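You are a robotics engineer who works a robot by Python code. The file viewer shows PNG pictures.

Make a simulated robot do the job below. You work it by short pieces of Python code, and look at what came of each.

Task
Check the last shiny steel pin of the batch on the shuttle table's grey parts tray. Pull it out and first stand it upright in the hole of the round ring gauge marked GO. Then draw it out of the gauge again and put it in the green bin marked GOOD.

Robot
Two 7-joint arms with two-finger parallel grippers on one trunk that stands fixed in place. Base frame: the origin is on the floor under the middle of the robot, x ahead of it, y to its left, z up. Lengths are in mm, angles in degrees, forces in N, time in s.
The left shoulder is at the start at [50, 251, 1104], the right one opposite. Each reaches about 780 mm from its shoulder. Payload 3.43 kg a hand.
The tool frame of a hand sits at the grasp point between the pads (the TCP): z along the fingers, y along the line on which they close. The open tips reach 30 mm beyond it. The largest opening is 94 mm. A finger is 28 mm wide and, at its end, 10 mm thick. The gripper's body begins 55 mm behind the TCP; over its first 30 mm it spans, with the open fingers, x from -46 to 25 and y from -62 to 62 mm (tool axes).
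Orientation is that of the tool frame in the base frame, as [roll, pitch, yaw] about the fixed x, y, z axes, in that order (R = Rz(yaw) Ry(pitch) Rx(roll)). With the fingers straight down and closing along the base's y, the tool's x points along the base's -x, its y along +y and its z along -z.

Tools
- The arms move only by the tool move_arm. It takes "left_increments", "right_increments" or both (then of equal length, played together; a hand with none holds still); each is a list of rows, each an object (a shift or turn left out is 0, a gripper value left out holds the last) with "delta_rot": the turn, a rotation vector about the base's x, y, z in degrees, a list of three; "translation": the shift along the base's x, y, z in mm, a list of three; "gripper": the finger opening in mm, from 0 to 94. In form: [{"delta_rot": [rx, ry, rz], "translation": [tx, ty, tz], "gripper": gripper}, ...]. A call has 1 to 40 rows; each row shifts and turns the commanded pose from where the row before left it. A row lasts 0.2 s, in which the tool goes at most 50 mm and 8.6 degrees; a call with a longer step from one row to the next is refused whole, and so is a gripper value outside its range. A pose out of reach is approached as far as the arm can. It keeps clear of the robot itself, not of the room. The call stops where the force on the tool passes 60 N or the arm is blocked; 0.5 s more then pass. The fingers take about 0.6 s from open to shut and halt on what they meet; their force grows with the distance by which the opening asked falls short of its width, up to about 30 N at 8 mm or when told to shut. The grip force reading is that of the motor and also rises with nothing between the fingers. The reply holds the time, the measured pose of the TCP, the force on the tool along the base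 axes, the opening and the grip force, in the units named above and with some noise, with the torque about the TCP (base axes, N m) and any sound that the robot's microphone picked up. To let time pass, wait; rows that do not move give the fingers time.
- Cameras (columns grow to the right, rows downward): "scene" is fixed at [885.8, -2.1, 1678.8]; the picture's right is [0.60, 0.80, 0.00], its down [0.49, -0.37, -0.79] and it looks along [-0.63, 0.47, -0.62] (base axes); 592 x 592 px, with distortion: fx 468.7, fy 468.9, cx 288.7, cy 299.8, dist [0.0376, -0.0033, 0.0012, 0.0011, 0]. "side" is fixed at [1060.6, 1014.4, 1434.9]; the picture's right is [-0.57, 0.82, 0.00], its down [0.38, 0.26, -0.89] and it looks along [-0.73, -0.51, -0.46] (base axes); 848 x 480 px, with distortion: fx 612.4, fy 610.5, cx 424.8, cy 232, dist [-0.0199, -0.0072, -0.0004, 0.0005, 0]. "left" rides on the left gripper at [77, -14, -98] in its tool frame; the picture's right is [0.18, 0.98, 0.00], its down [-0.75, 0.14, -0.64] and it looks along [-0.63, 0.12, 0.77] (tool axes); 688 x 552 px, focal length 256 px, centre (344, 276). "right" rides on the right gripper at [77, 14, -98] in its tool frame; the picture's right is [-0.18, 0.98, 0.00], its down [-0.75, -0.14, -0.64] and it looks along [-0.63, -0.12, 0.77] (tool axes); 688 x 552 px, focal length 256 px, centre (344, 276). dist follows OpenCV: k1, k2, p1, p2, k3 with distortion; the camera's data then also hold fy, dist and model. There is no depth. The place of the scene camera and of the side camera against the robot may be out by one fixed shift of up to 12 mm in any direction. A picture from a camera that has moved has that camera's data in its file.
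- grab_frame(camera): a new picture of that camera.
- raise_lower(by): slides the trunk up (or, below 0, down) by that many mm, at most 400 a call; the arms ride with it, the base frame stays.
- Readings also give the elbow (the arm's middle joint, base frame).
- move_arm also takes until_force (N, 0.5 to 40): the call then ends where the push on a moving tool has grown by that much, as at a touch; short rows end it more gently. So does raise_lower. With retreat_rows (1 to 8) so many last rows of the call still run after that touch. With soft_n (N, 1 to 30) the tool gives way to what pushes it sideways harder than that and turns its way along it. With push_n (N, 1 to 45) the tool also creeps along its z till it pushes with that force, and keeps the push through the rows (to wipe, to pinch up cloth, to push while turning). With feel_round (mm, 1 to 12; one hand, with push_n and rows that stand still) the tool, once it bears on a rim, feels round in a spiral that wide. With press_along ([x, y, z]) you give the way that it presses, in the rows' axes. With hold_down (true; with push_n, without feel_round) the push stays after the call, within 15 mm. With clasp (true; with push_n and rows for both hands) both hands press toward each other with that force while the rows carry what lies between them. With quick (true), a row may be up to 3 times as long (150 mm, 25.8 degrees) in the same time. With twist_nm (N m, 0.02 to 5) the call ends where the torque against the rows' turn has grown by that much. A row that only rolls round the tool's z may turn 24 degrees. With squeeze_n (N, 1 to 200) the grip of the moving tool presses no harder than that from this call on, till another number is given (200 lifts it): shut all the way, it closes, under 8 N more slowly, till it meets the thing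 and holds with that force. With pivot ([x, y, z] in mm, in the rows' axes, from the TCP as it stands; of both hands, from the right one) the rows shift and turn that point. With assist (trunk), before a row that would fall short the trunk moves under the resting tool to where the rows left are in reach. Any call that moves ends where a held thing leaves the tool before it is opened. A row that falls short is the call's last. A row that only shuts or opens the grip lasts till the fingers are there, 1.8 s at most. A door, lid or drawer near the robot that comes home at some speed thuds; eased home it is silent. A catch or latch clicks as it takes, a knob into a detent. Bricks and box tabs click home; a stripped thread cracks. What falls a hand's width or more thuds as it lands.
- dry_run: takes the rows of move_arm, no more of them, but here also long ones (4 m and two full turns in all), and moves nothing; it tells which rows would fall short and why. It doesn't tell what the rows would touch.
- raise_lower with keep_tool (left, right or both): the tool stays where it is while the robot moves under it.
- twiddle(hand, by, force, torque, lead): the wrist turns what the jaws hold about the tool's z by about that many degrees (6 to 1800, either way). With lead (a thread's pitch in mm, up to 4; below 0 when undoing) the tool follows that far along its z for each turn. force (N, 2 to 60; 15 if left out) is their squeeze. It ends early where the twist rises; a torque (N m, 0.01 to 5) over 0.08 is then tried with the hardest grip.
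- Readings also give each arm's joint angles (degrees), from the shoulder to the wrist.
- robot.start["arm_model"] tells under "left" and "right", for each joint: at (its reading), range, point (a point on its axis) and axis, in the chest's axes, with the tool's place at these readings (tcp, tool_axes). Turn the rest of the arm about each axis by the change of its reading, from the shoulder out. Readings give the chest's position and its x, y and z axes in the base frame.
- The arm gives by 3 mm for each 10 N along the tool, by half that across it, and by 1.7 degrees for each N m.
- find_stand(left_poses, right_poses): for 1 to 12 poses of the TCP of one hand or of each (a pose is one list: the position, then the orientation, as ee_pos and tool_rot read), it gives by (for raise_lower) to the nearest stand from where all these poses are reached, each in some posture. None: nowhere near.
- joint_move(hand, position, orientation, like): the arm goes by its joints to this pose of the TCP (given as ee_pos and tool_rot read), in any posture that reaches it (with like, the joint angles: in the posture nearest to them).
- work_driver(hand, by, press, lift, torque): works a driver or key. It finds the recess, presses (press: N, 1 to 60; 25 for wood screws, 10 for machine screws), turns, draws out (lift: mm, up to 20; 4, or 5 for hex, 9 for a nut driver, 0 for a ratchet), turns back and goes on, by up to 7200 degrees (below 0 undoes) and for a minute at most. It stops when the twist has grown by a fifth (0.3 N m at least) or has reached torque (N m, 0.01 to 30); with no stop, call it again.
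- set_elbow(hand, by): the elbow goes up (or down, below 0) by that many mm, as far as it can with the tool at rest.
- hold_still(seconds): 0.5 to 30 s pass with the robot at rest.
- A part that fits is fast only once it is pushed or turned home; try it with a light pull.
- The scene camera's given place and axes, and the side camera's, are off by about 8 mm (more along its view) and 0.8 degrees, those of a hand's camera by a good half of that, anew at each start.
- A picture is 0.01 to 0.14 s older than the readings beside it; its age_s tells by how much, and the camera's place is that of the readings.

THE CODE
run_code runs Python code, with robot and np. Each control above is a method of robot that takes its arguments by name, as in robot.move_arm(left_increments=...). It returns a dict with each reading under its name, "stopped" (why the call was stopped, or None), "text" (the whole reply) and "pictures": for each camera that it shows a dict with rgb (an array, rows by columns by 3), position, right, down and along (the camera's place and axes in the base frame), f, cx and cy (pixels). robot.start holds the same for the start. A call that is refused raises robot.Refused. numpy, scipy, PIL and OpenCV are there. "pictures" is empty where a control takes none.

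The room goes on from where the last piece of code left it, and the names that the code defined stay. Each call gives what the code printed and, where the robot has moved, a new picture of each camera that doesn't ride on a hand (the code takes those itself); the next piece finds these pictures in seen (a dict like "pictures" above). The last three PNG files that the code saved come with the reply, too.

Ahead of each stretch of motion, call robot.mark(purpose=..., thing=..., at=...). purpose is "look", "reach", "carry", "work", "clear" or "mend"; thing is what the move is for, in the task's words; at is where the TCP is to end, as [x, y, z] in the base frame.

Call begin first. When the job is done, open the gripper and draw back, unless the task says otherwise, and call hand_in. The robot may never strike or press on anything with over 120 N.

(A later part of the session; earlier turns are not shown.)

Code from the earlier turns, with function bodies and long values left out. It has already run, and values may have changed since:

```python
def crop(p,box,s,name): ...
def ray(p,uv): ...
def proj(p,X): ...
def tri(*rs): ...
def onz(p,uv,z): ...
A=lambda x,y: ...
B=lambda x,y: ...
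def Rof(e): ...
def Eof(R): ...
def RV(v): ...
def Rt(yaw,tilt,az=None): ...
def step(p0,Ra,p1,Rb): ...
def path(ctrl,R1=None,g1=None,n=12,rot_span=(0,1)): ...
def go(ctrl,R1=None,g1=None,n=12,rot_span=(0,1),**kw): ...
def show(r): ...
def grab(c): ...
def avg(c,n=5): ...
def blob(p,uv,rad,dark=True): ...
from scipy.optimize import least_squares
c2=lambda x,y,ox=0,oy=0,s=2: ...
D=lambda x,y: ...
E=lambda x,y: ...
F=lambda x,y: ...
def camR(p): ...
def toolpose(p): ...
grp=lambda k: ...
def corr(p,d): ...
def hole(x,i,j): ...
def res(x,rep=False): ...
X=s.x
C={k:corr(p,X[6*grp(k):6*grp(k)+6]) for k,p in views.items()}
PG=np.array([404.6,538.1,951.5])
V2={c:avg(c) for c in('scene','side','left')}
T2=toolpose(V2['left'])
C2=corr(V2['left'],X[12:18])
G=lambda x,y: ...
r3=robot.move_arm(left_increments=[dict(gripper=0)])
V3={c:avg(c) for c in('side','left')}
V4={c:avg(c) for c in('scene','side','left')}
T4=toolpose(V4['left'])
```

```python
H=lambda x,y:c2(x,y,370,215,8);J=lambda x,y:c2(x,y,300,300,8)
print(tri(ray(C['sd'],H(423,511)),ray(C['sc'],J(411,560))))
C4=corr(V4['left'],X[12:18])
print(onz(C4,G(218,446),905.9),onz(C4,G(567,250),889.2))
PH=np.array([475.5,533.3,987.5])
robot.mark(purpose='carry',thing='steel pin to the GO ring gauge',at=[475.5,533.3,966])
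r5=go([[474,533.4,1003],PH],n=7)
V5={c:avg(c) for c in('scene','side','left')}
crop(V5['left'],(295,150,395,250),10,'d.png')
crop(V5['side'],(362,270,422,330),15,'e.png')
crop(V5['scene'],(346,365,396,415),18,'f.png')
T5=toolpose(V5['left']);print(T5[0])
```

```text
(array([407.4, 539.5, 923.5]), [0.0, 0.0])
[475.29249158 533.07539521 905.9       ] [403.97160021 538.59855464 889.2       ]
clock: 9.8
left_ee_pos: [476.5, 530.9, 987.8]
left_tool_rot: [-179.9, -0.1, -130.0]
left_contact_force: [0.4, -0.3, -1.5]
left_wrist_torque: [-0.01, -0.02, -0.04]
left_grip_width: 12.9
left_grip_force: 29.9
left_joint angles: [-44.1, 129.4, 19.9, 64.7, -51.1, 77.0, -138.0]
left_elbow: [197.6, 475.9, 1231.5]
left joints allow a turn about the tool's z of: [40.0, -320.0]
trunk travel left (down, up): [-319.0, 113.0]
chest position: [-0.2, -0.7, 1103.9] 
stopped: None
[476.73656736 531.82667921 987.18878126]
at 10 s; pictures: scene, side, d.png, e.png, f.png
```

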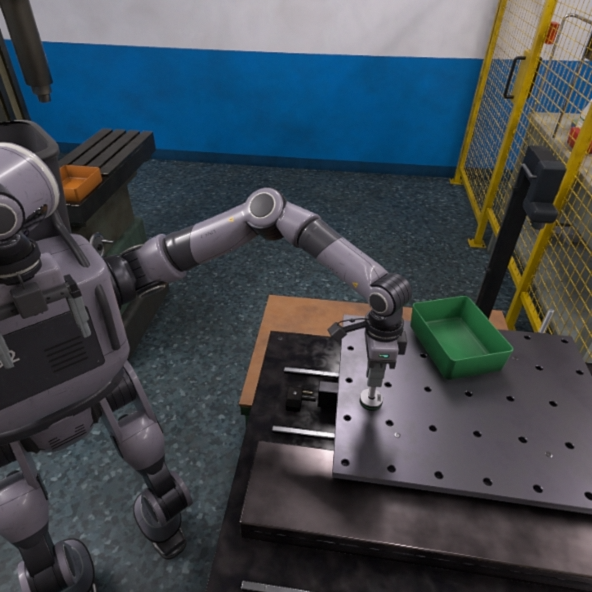

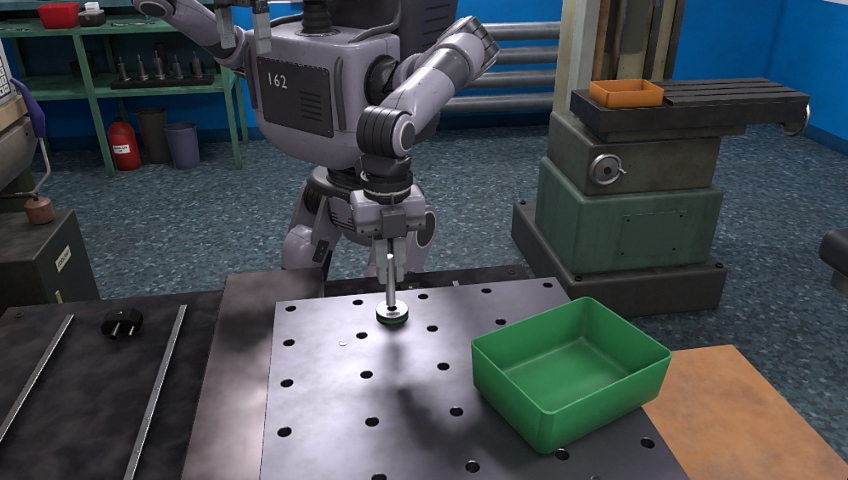

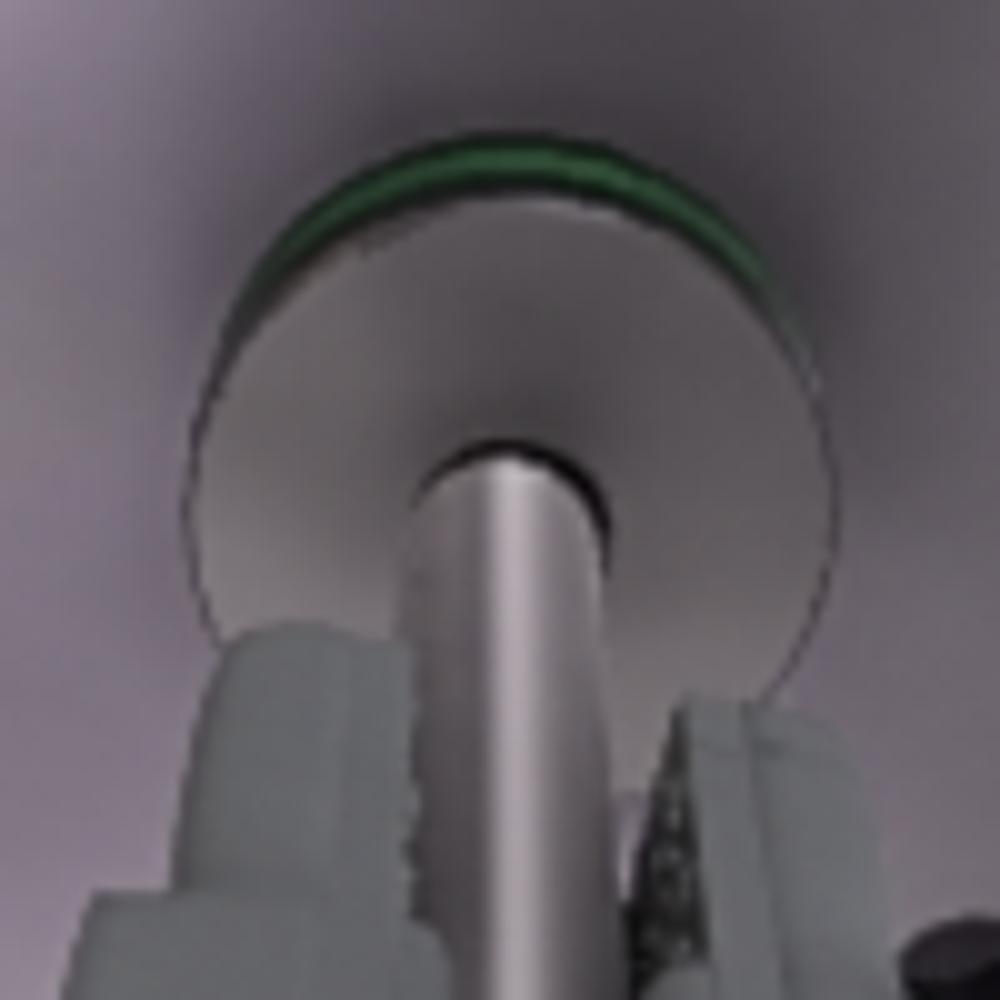

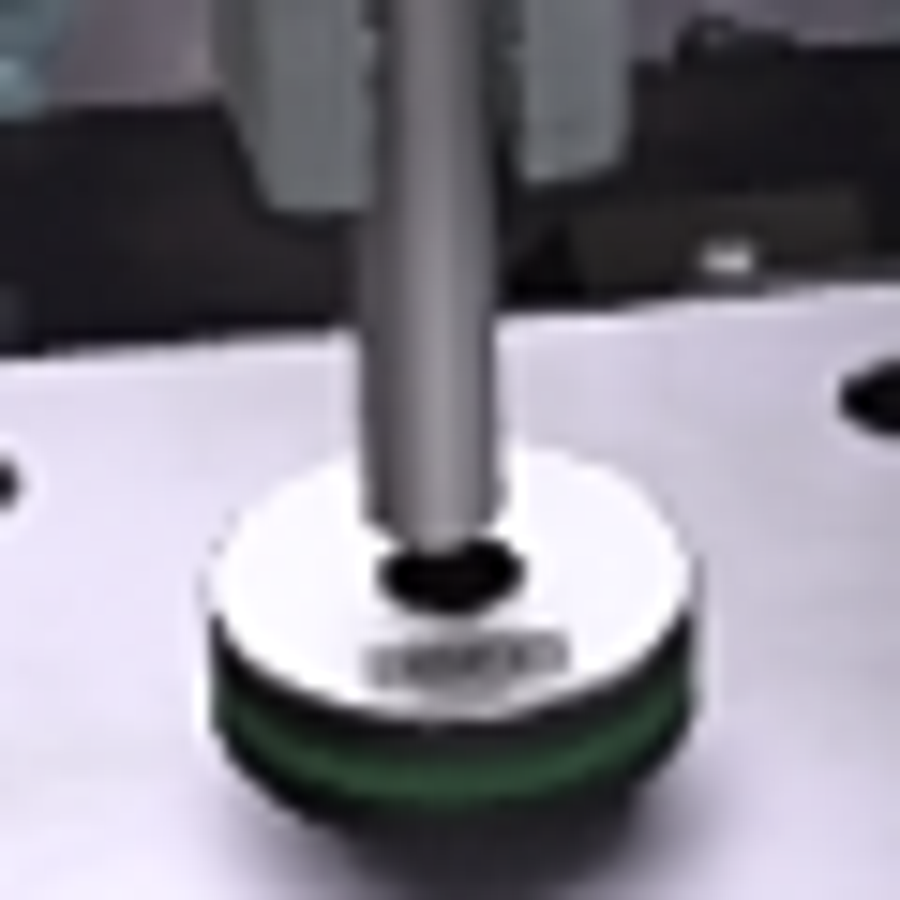

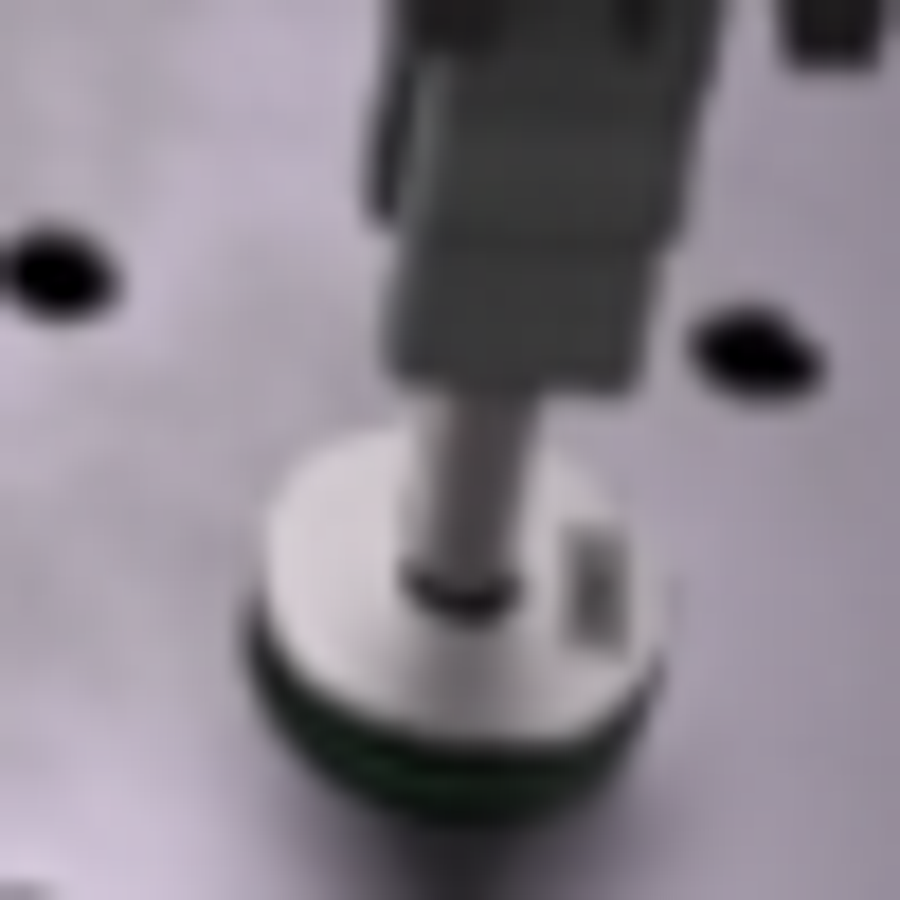

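```python
C5=corr(V5['left'],X[12:18]);K=lambda x,y:c2(x,y,295,150,10)
def circ(Pn):
    Pn=np.array(Pn)[:,:2];s=least_squares(lambda c:np.linalg.norm(Pn-c[:2],axis=1)-c[2],np.r_[Pn.mean(0),10]);return s.x.round(2),np.abs(s.fun).max().round(2)
print('outer',circ([onz(C5,K(*q),905.4) for q in [(188,510),(197,590),(218,642),(203,430),(837,510),(828,590),(800,655),(770,695),(825,430),(520,190)]]))
print('hole',circ([onz(C5,K(*q),905.9) for q in [(413,503),(440,462),(505,438),(570,460),(603,500),(613,540),(608,575)]]))
for z in (911,913,915):print('pin foot',z,circ([onz(C5,K(*q),z) for q in [(402,545),(420,502),(455,472),(505,458),(550,472),(585,510),(601,560)]]))
print('top',onz(C5,G(560,686),T5[0][2]+6.5))
print(tri(ray(C['sd'],c2(434,513,362,270,15)),ray(C['sc'],c2(466,540,346,365,18))),tri(ray(C['sd'],c2(452,575,362,270,15)),ray(C['sc'],c2(460,578,346,365,18))))
crop(V4['scene'],(346,365,396,415),18,'f.png')
```

```text
outer (array([476.51, 533.79,  23.81]), np.float64(0.37))
hole (array([477.1 , 534.14,   7.69]), np.float64(0.15))
pin foot 911 (array([476.98, 532.79,   7.07]), np.float64(0.21))
pin foot 913 (array([476.53, 531.99,   6.99]), np.float64(0.21))
pin foot 915 (array([476.09, 531.2 ,   6.9 ]), np.float64(0.2))
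top [477.63870821 532.87184778 993.68878126]
(array([478.1, 532.1, 913.1]), [0.3, 0.3]) (array([477.3, 533.2, 905.3]), [0.0, 0.0])
at 10 s; pictures: f.png
```

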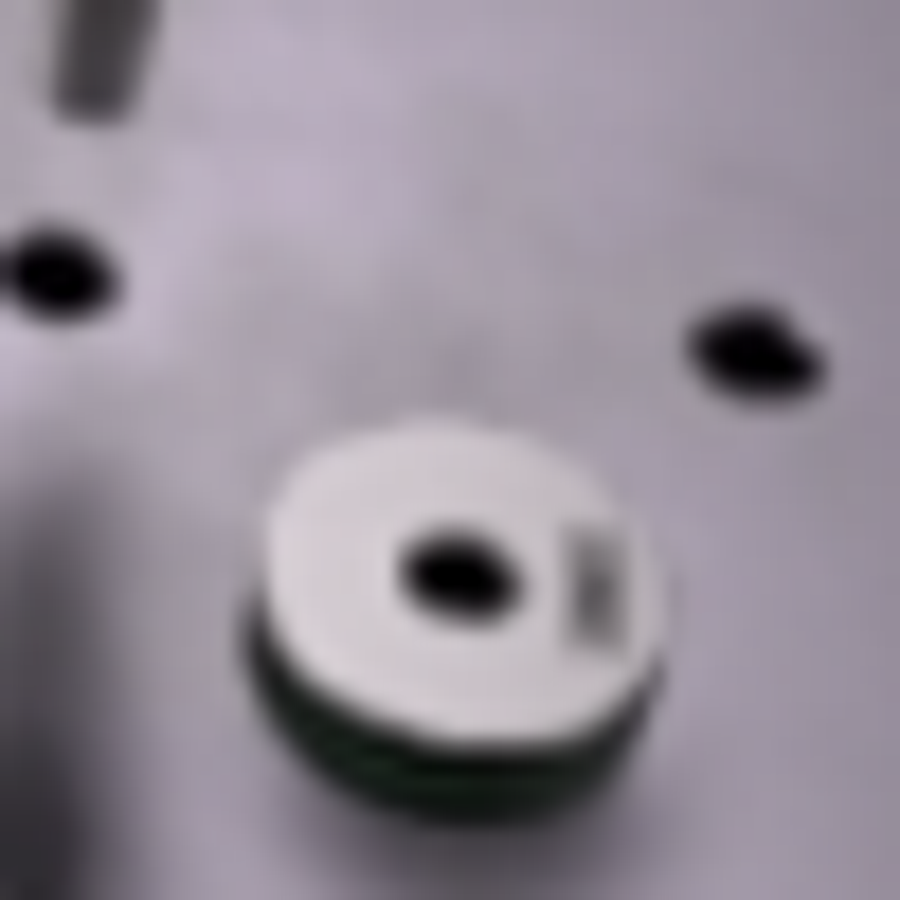

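```python
robot.mark(purpose='carry',thing='steel pin into the GO ring gauge',at=[476,533,964])
rows=[dict(translation=[-.5,1.45,-2])]+[dict(translation=[0,0,-d]) for d in (2,2,2,2,3,3,3,2,1.5,1,1,1,1)]
r6=robot.move_arm(left_increments=rows,until_force=4);show(r6)
V6={c:avg(c) for c in('scene','side','left')}
crop(V6['left'],(285,150,405,300),7,'d.png')
crop(V6['side'],(352,250,432,335),11,'e.png')
T6=toolpose(V6['left']);print(T6[0])
```

```text
clock: 11.5
left_ee_pos: [475.2, 534.8, 980.5]
left_tool_rot: [-179.9, -0.1, -130.0]
left_contact_force: [1.0, -0.1, 0.7]
left_wrist_torque: [0.05, -0.02, 0.02]
left_grip_width: 12.9
left_grip_force: 29.9
left_joint angles: [-44.8, 129.1, 19.8, 64.6, -51.2, 76.3, -138.3]
left_elbow: [200.0, 476.6, 1228.1]
left joints allow a turn about the tool's z of: [30.0, -320.0]
trunk travel left (down, up): [-320.0, 112.0]
chest position: [-0.3, -0.8, 1103.8]
stopped in row 6 (left hand): the force on the tool changed by as much as was asked; the commanded pose now lies on the row's line, as far along as the tool got 
stopped: stopped in row 6 (left hand): the force on the tool changed by as much as was asked; the commanded pose now lies on the row's line, as far along as the tool got
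[476.68381933 534.4113208  982.37583679]
at 11 s; pictures: scene, side, d.png, e.png
```

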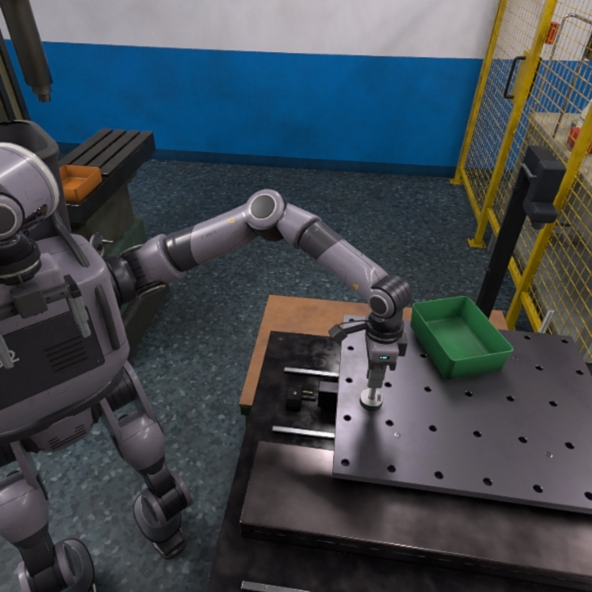

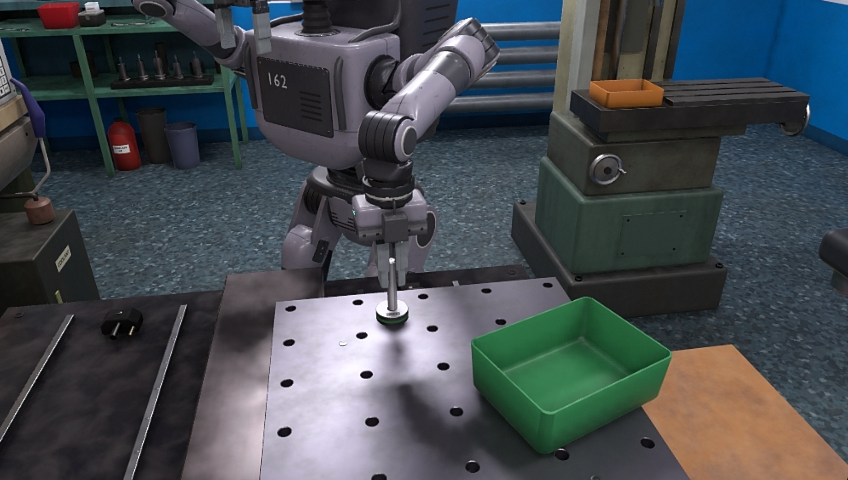

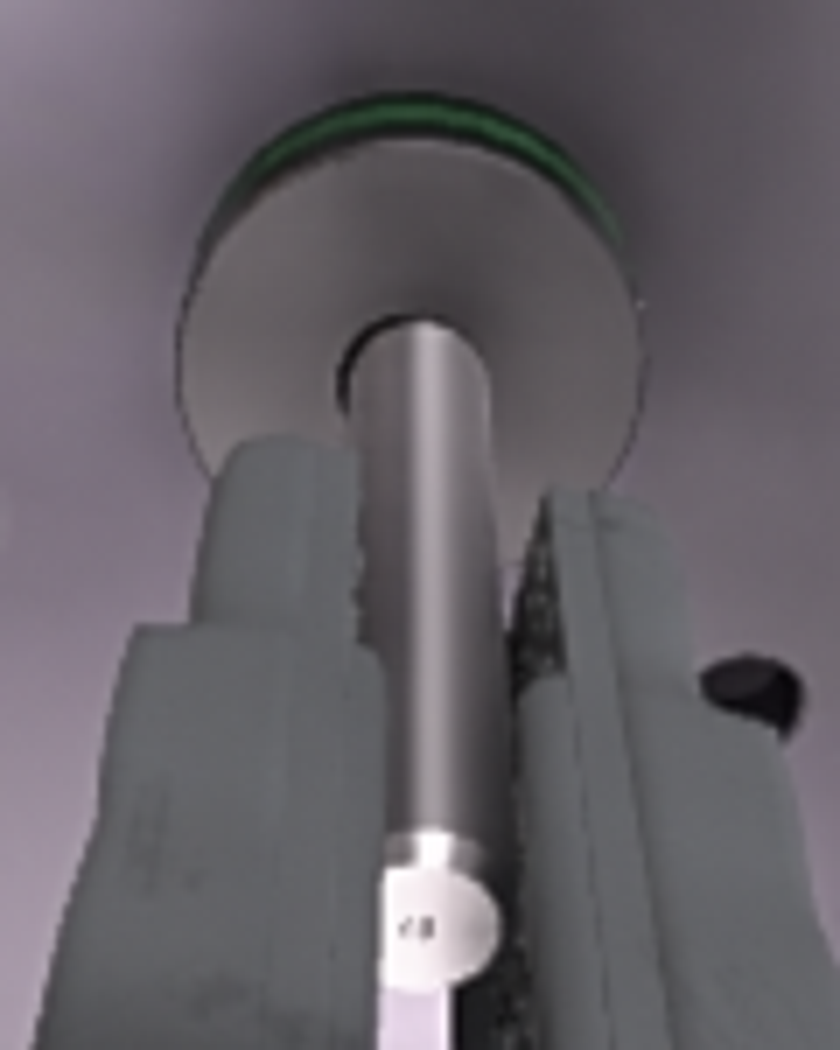

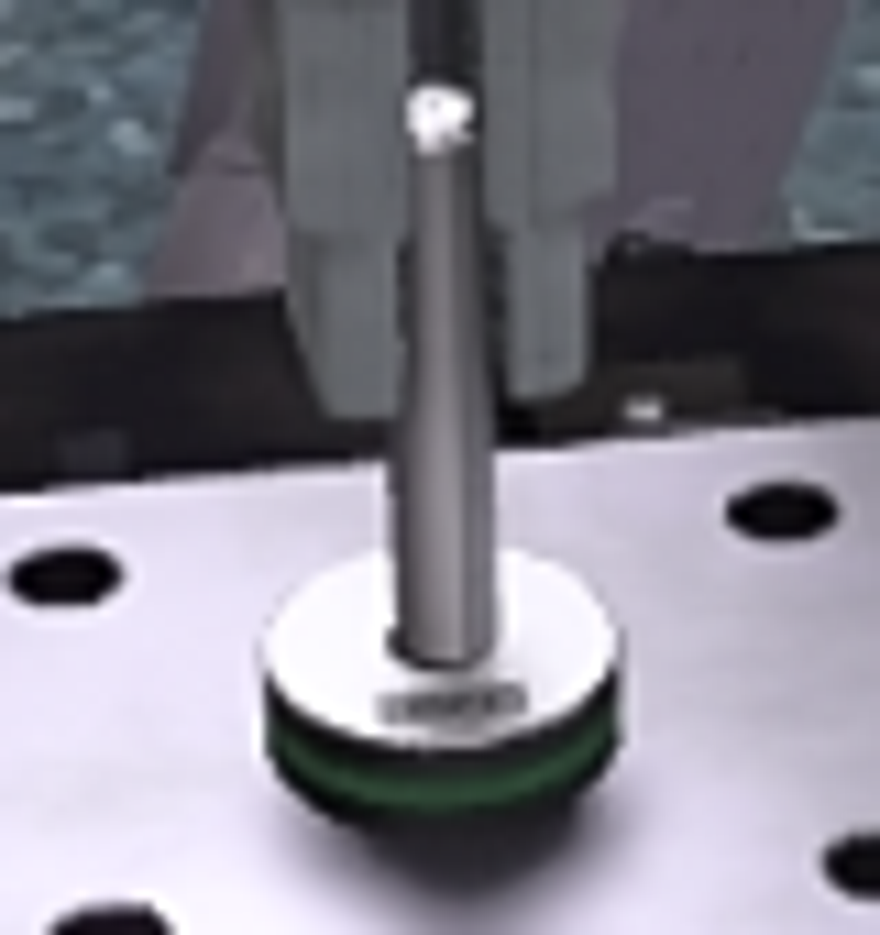

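```python
crop(V6['left'],(295,150,395,250),10,'d.png')
crop(V6['scene'],(346,365,396,415),18,'f.png')
C6=corr(V6['left'],X[12:18]);L=lambda x,y:c2(x,y,285,150,7)
print('hole',circ([onz(C6,L(*q),905.9) for q in [(341,410),(335,382),(345,347),(372,322),(410,312),(445,319)]]))
for z in (906,907,908):print('pin foot',z,circ([onz(C6,K(*q),z) for q in [(402,545),(420,502),(455,472),(505,458),(550,472),(585,510),(601,560)]]))
```

```text
hole (array([477.78, 534.63,   7.74]), np.float64(0.04))
pin foot 906 (array([477.11, 535.46,   7.07]), np.float64(0.21))
pin foot 907 (array([476.89, 535.06,   7.03]), np.float64(0.21))
pin foot 908 (array([476.66, 534.66,   6.99]), np.float64(0.21))
at 11 s; pictures: d.png, f.png
```

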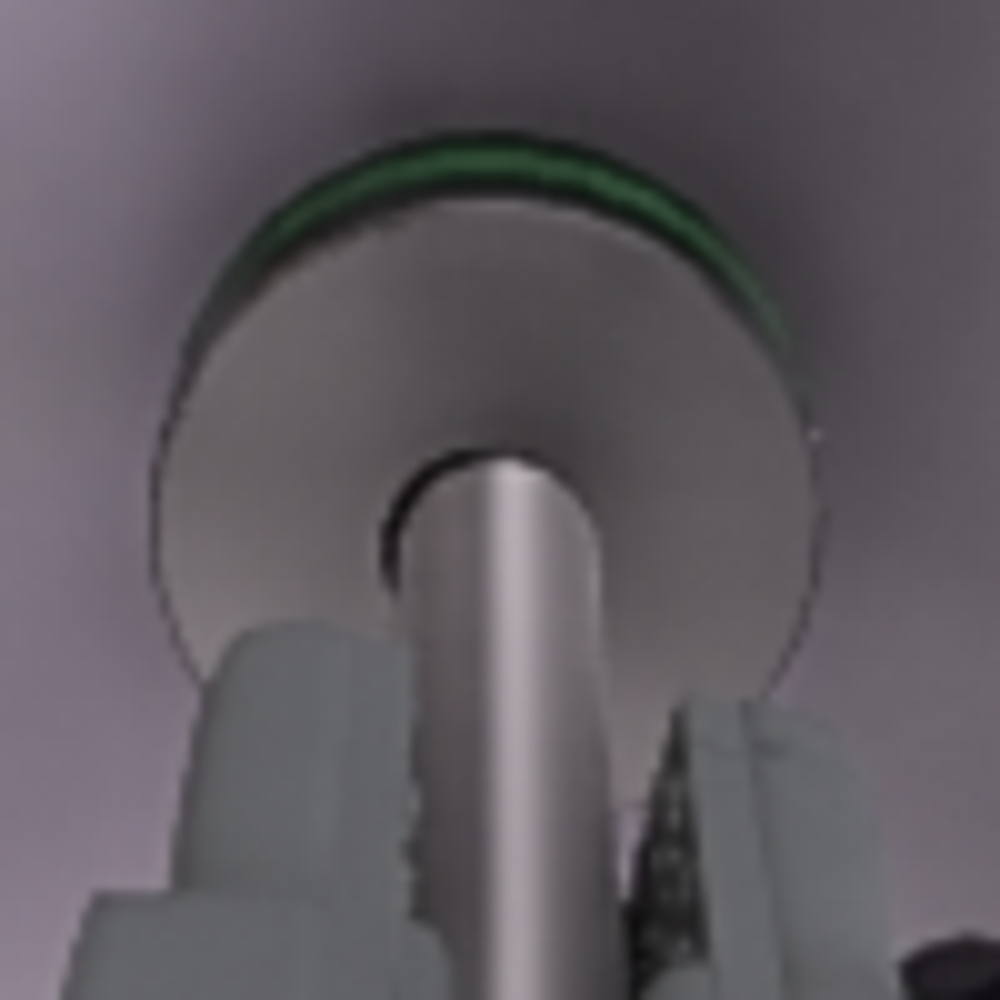

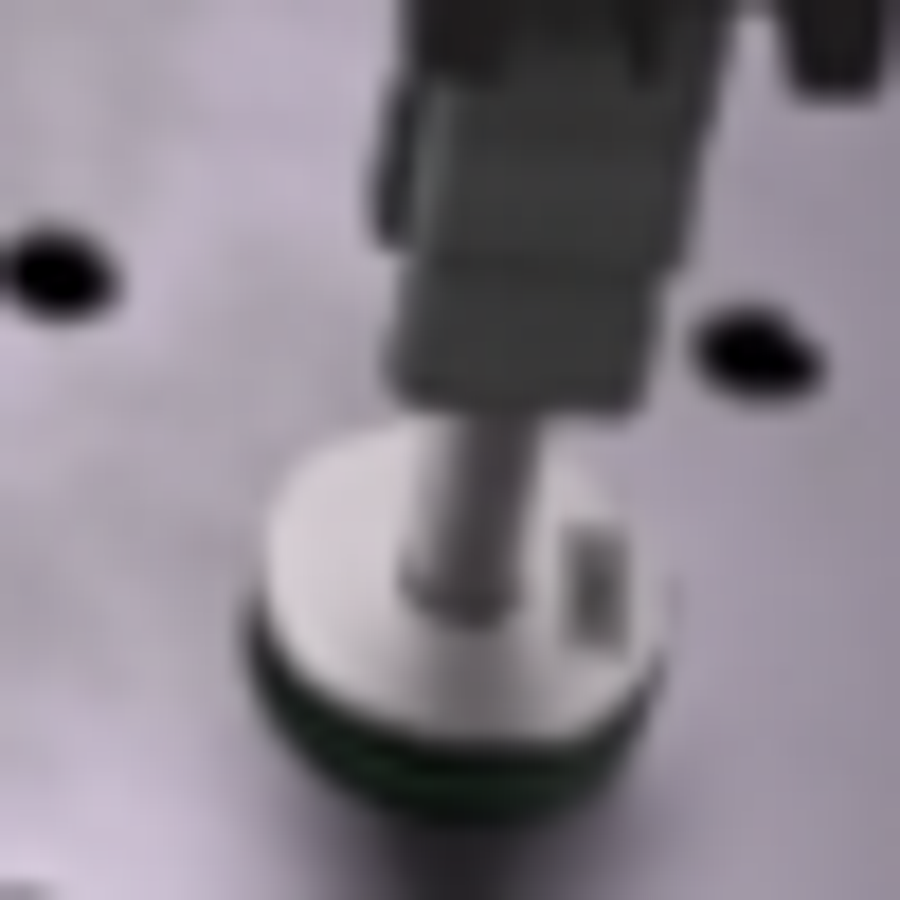

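```python
r7=robot.move_arm(left_increments=[dict(translation=[.8,-.6,.6])]);show(r7)
V7={c:avg(c) for c in('side','left')}
crop(V7['left'],(295,150,395,250),10,'d.png')
crop(V7['side'],(362,270,422,330),15,'e.png')
```

```text
clock: 12.1
left_ee_pos: [477.7, 534.6, 980.9]
left_tool_rot: [-179.9, -0.1, -130.0]
left_contact_force: [0.0, -0.2, -0.6]
left_wrist_torque: [0.03, 0.01, 0.0]
left_grip_width: 12.9
left_grip_force: 29.8
left_joint angles: [-45.1, 129.3, 20.0, 64.1, -51.0, 76.4, -138.5]
left_elbow: [201.4, 476.4, 1226.2]
left joints allow a turn about the tool's z of: [30.0, -320.0]
trunk travel left (down, up): [-320.0, 112.0]
chest position: [-0.1, -0.7, 1103.8] 
stopped: None
at 12 s; pictures: scene, side, d.png, e.png
```

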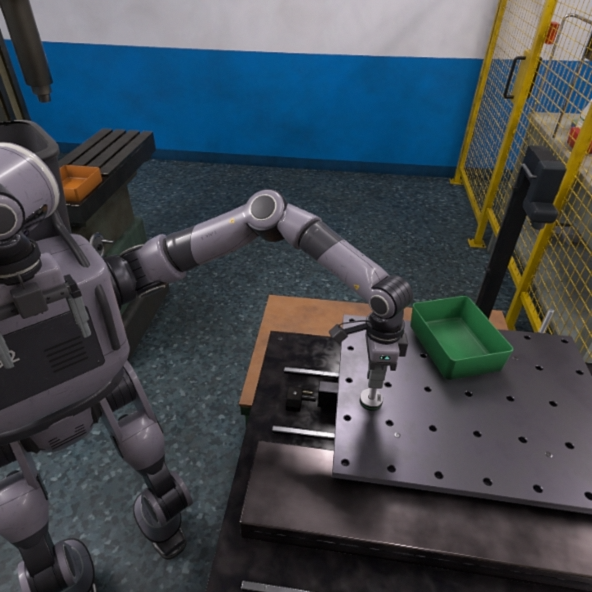

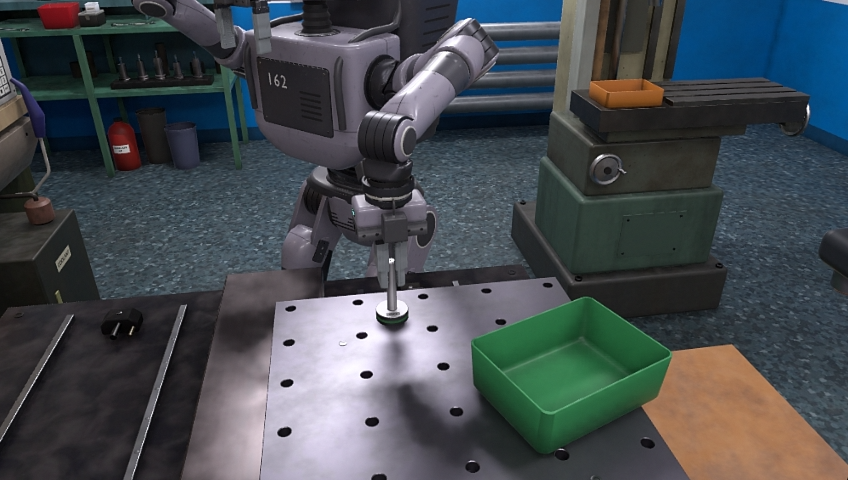

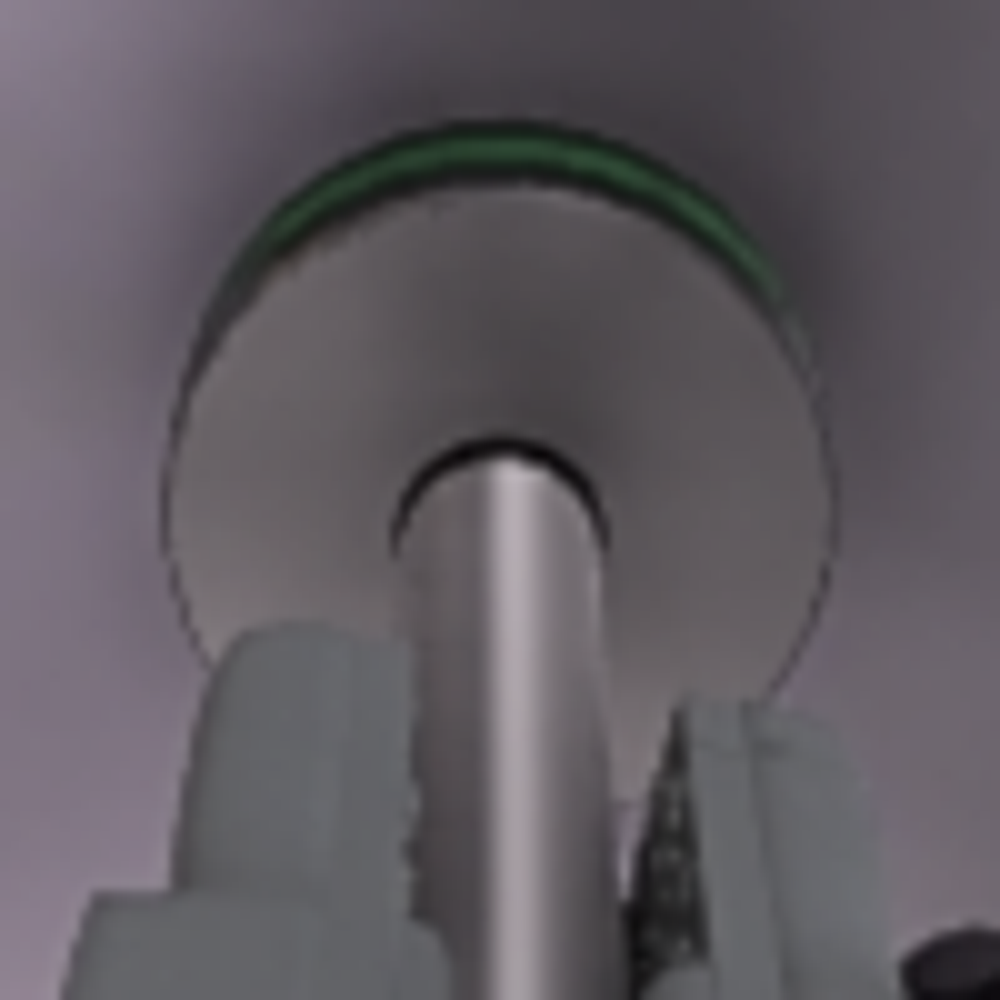

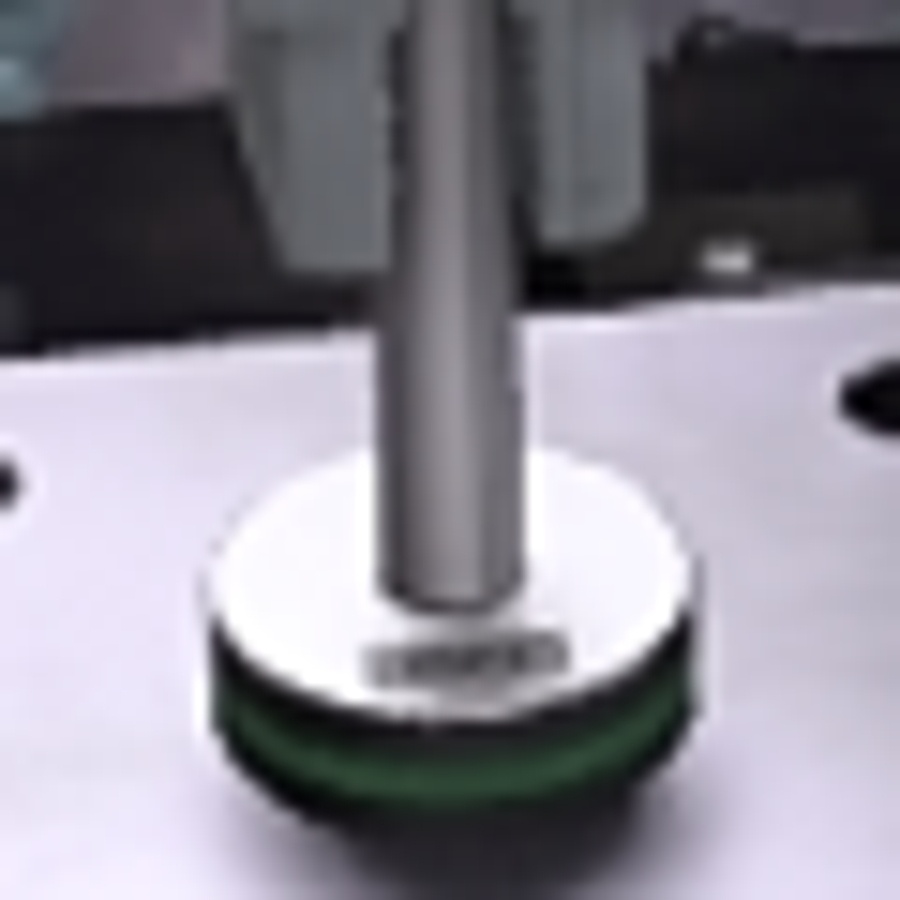

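```python
rows=[dict(translation=[-.15,-.2,-1])]+[dict(translation=[0,0,-d]) for d in (1.5,2,3,3,3,2,1.5,1,1,1,1)]
r8=robot.move_arm(left_increments=rows,until_force=5);show(r8)
V8={c:avg(c) for c in('scene','side','left')}
crop(V8['left'],(285,150,405,300),7,'d.png')
crop(V8['side'],(352,250,432,335),11,'e.png')
T8=toolpose(V8['left']);print(T8[0])
```

```text
clock: 13.5
left_ee_pos: [477.4, 534.7, 980.7]
left_tool_rot: [-179.9, -0.1, -130.0]
left_contact_force: [-1.0, -0.5, -0.4]
left_wrist_torque: [0.02, 0.0, 0.02]
left_grip_width: 12.9
left_grip_force: 30.6
left_joint angles: [-45.1, 129.2, 19.9, 64.2, -51.1, 76.3, -138.4]
left_elbow: [202.5, 477.4, 1226.7]
left joints allow a turn about the tool's z of: [30.0, -320.0]
trunk travel left (down, up): [-320.0, 112.0]
chest position: [-0.3, -0.8, 1103.8]
stopped in row 4 (left hand): the force on the tool changed by as much as was asked; the commanded pose now lies on the row's line, as far along as the tool got 
stopped: stopped in row 4 (left hand): the force on the tool changed by as much as was asked; the commanded pose now lies on the row's line, as far along as the tool got
[476.57963862 535.00742406 980.9318685 ]
at 14 s; pictures: scene, side, d.png, e.png
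```

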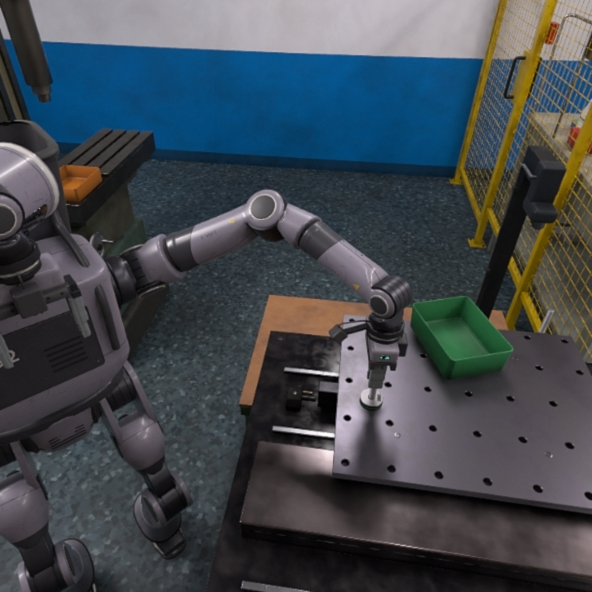

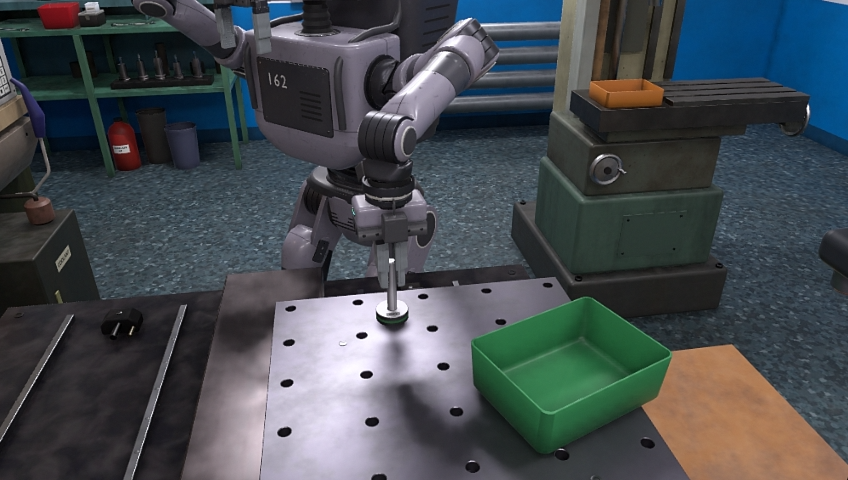

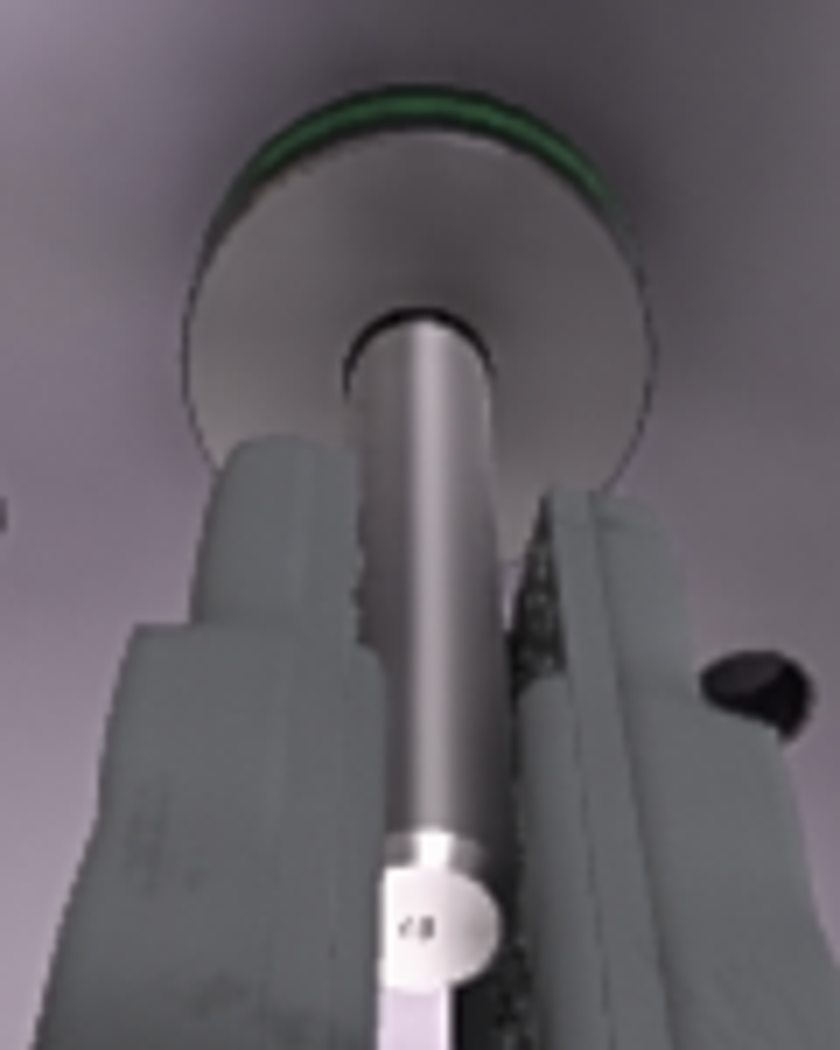

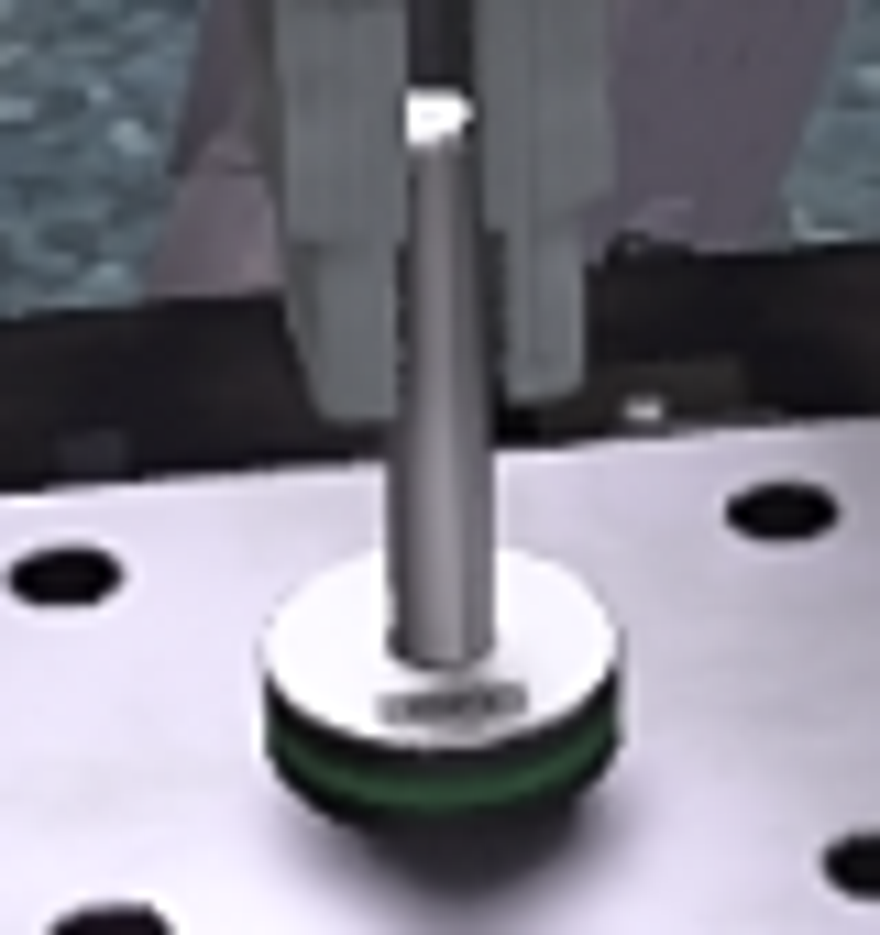

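```python
print('top face',circ([onz(C2,G(*q),958.4) for q in [(520,688),(535,657),(575,646),(612,658),(628,688),(612,718),(575,729),(535,718)]]),onz(C2,G(573,688),958.4))
for h in (1,1.5,2,2.5):print(h,circ([onz(C2,G(*q),958.4-h) for q in [(509,675),(522,645),(548,629),(580,625),(612,635),(632,655),(639,680)]]))
p=avg('left',12)
crop(p,(325,185,365,225),24,'d.png');crop(V2['left'],(327,260,367,300),24,'e.png')
crop(V4['left'],(325,170,365,210),24,'f.png')
```

```text
top face (array([405.41, 540.53,   5.75]), np.float64(0.17)) [405.40063692 540.39041185 958.4       ]
1 (array([404.97, 539.76,   6.78]), np.float64(0.13))
1.5 (array([405.18, 540.14,   6.81]), np.float64(0.13))
2 (array([405.39, 540.52,   6.85]), np.float64(0.13))
2.5 (array([405.59, 540.9 ,   6.89]), np.float64(0.13))
at 14 s; pictures: d.png, e.png, f.png
```

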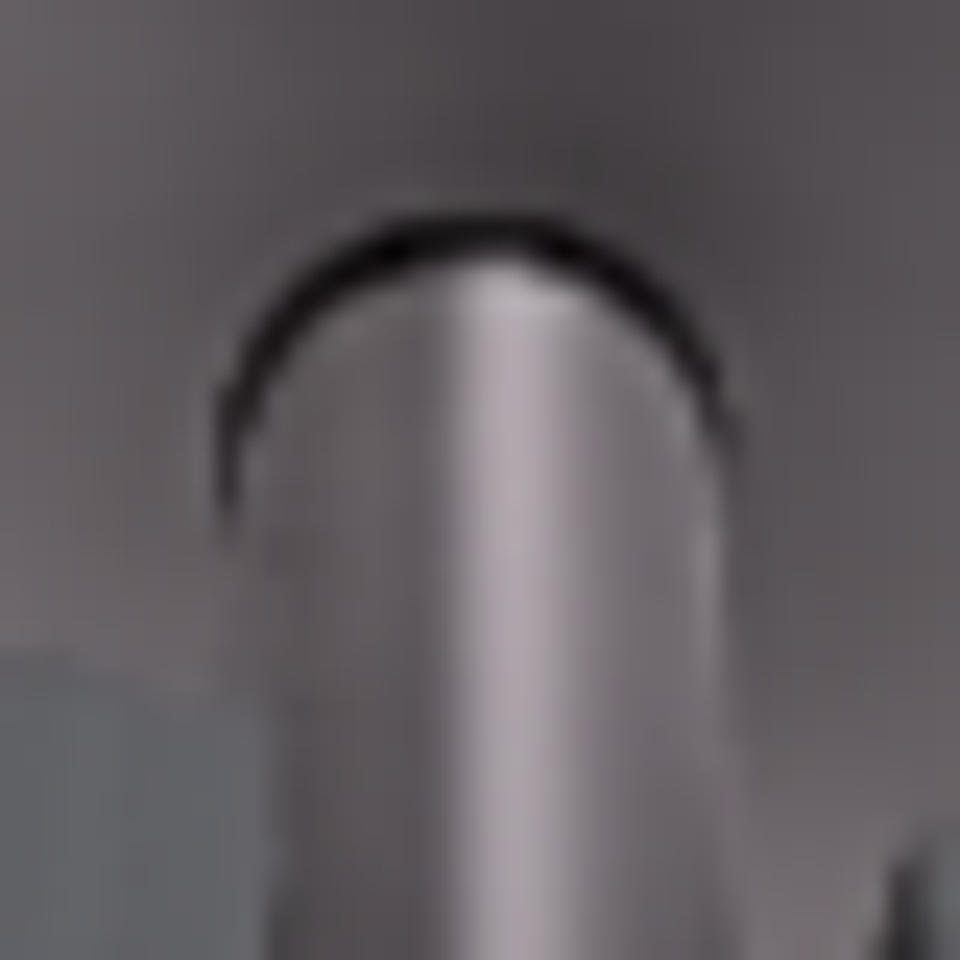

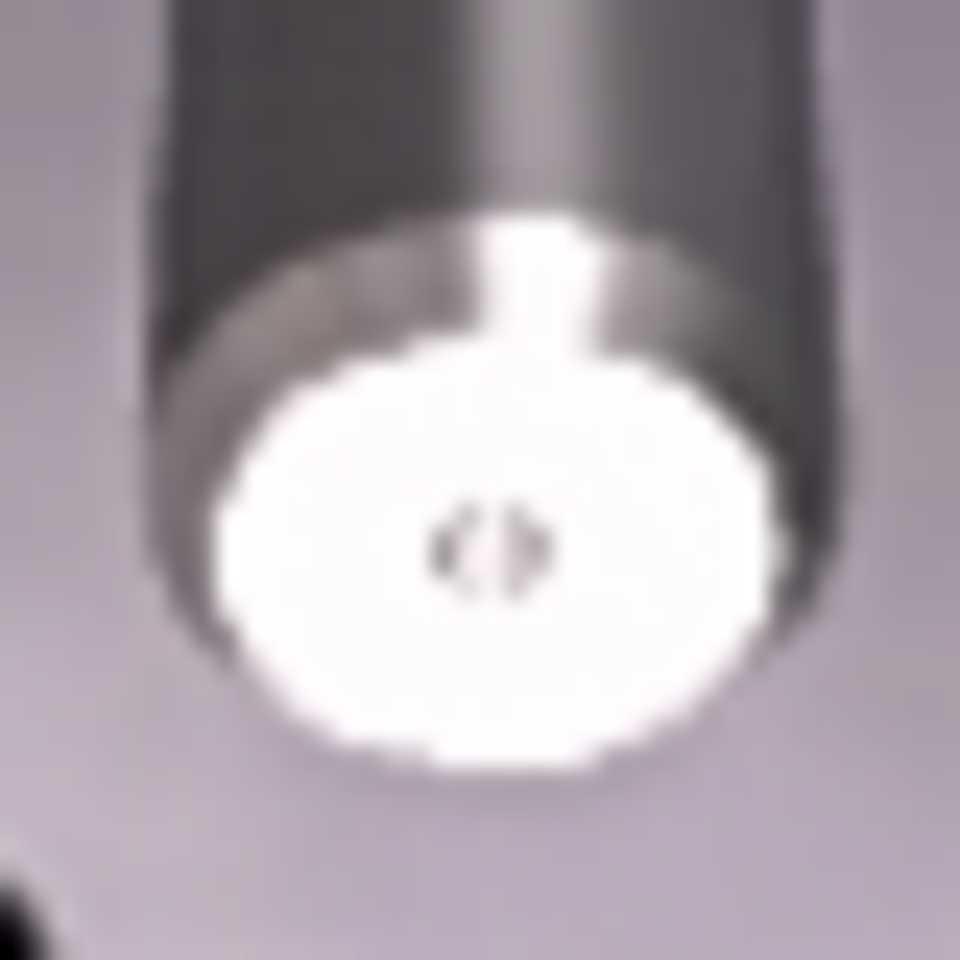

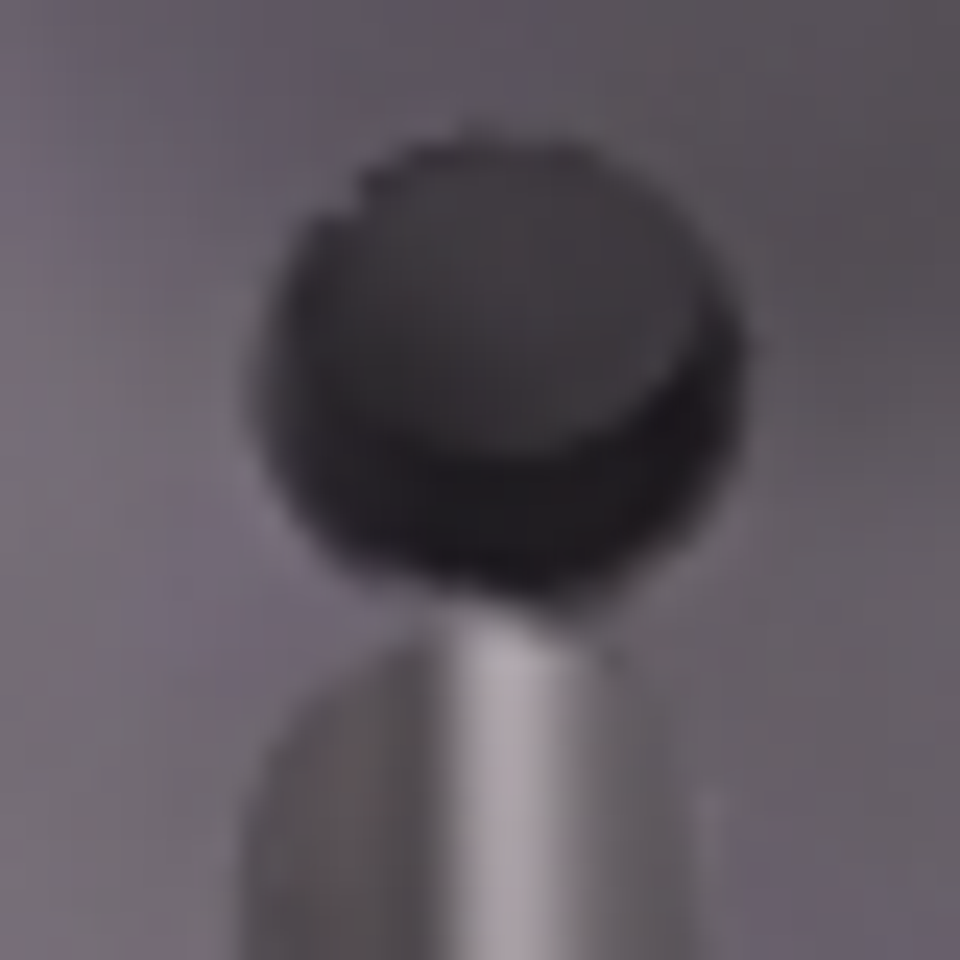

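```python
robot.mark(purpose='work',thing='steel pin into the GO ring gauge',at=[477,534,964])
r9=robot.move_arm(left_increments=[dict(translation=[0,0,0])]*5,push_n=8,feel_round=2);show(r9)
V9={c:avg(c) for c in('scene','side','left')}
crop(V9['left'],(285,150,405,300),7,'d.png')
crop(V9['side'],(352,250,432,335),11,'e.png')
T9=toolpose(V9['left']);print(T9[0])
```

```text
clock: 19.2
left_ee_pos: [475.2, 537.6, 965.5]
left_tool_rot: [180.0, -0.2, -130.0]
left_contact_force: [0.6, -0.1, 0.4]
left_mean force: [-0.5, 0.21, 5.1]
left_wrist_torque: [-0.06, 0.02, -0.02]
left_grip_width: 12.9
left_grip_force: 29.8
left_joint angles: [-46.3, 128.4, 19.6, 65.0, -51.4, 74.4, -138.5]
left_elbow: [199.1, 480.5, 1220.7]
left joints allow a turn about the tool's z of: [30.0, -320.0]
the left tool went since the first touch: [-2.5, 3.1, -16.0]
trunk travel left (down, up): [-320.0, 112.0]
chest position: [-0.4, -0.9, 1103.7]
stopped in row 5 (left hand): it sank and bears again, or is held from two sides; the commanded pose is now the measured one 
stopped: stopped in row 5 (left hand): it sank and bears again, or is held from two sides; the commanded pose is now the measured one
[475.37852708 538.55156484 966.34396522]
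at 19 s; pictures: scene, side, d.png, e.png
```

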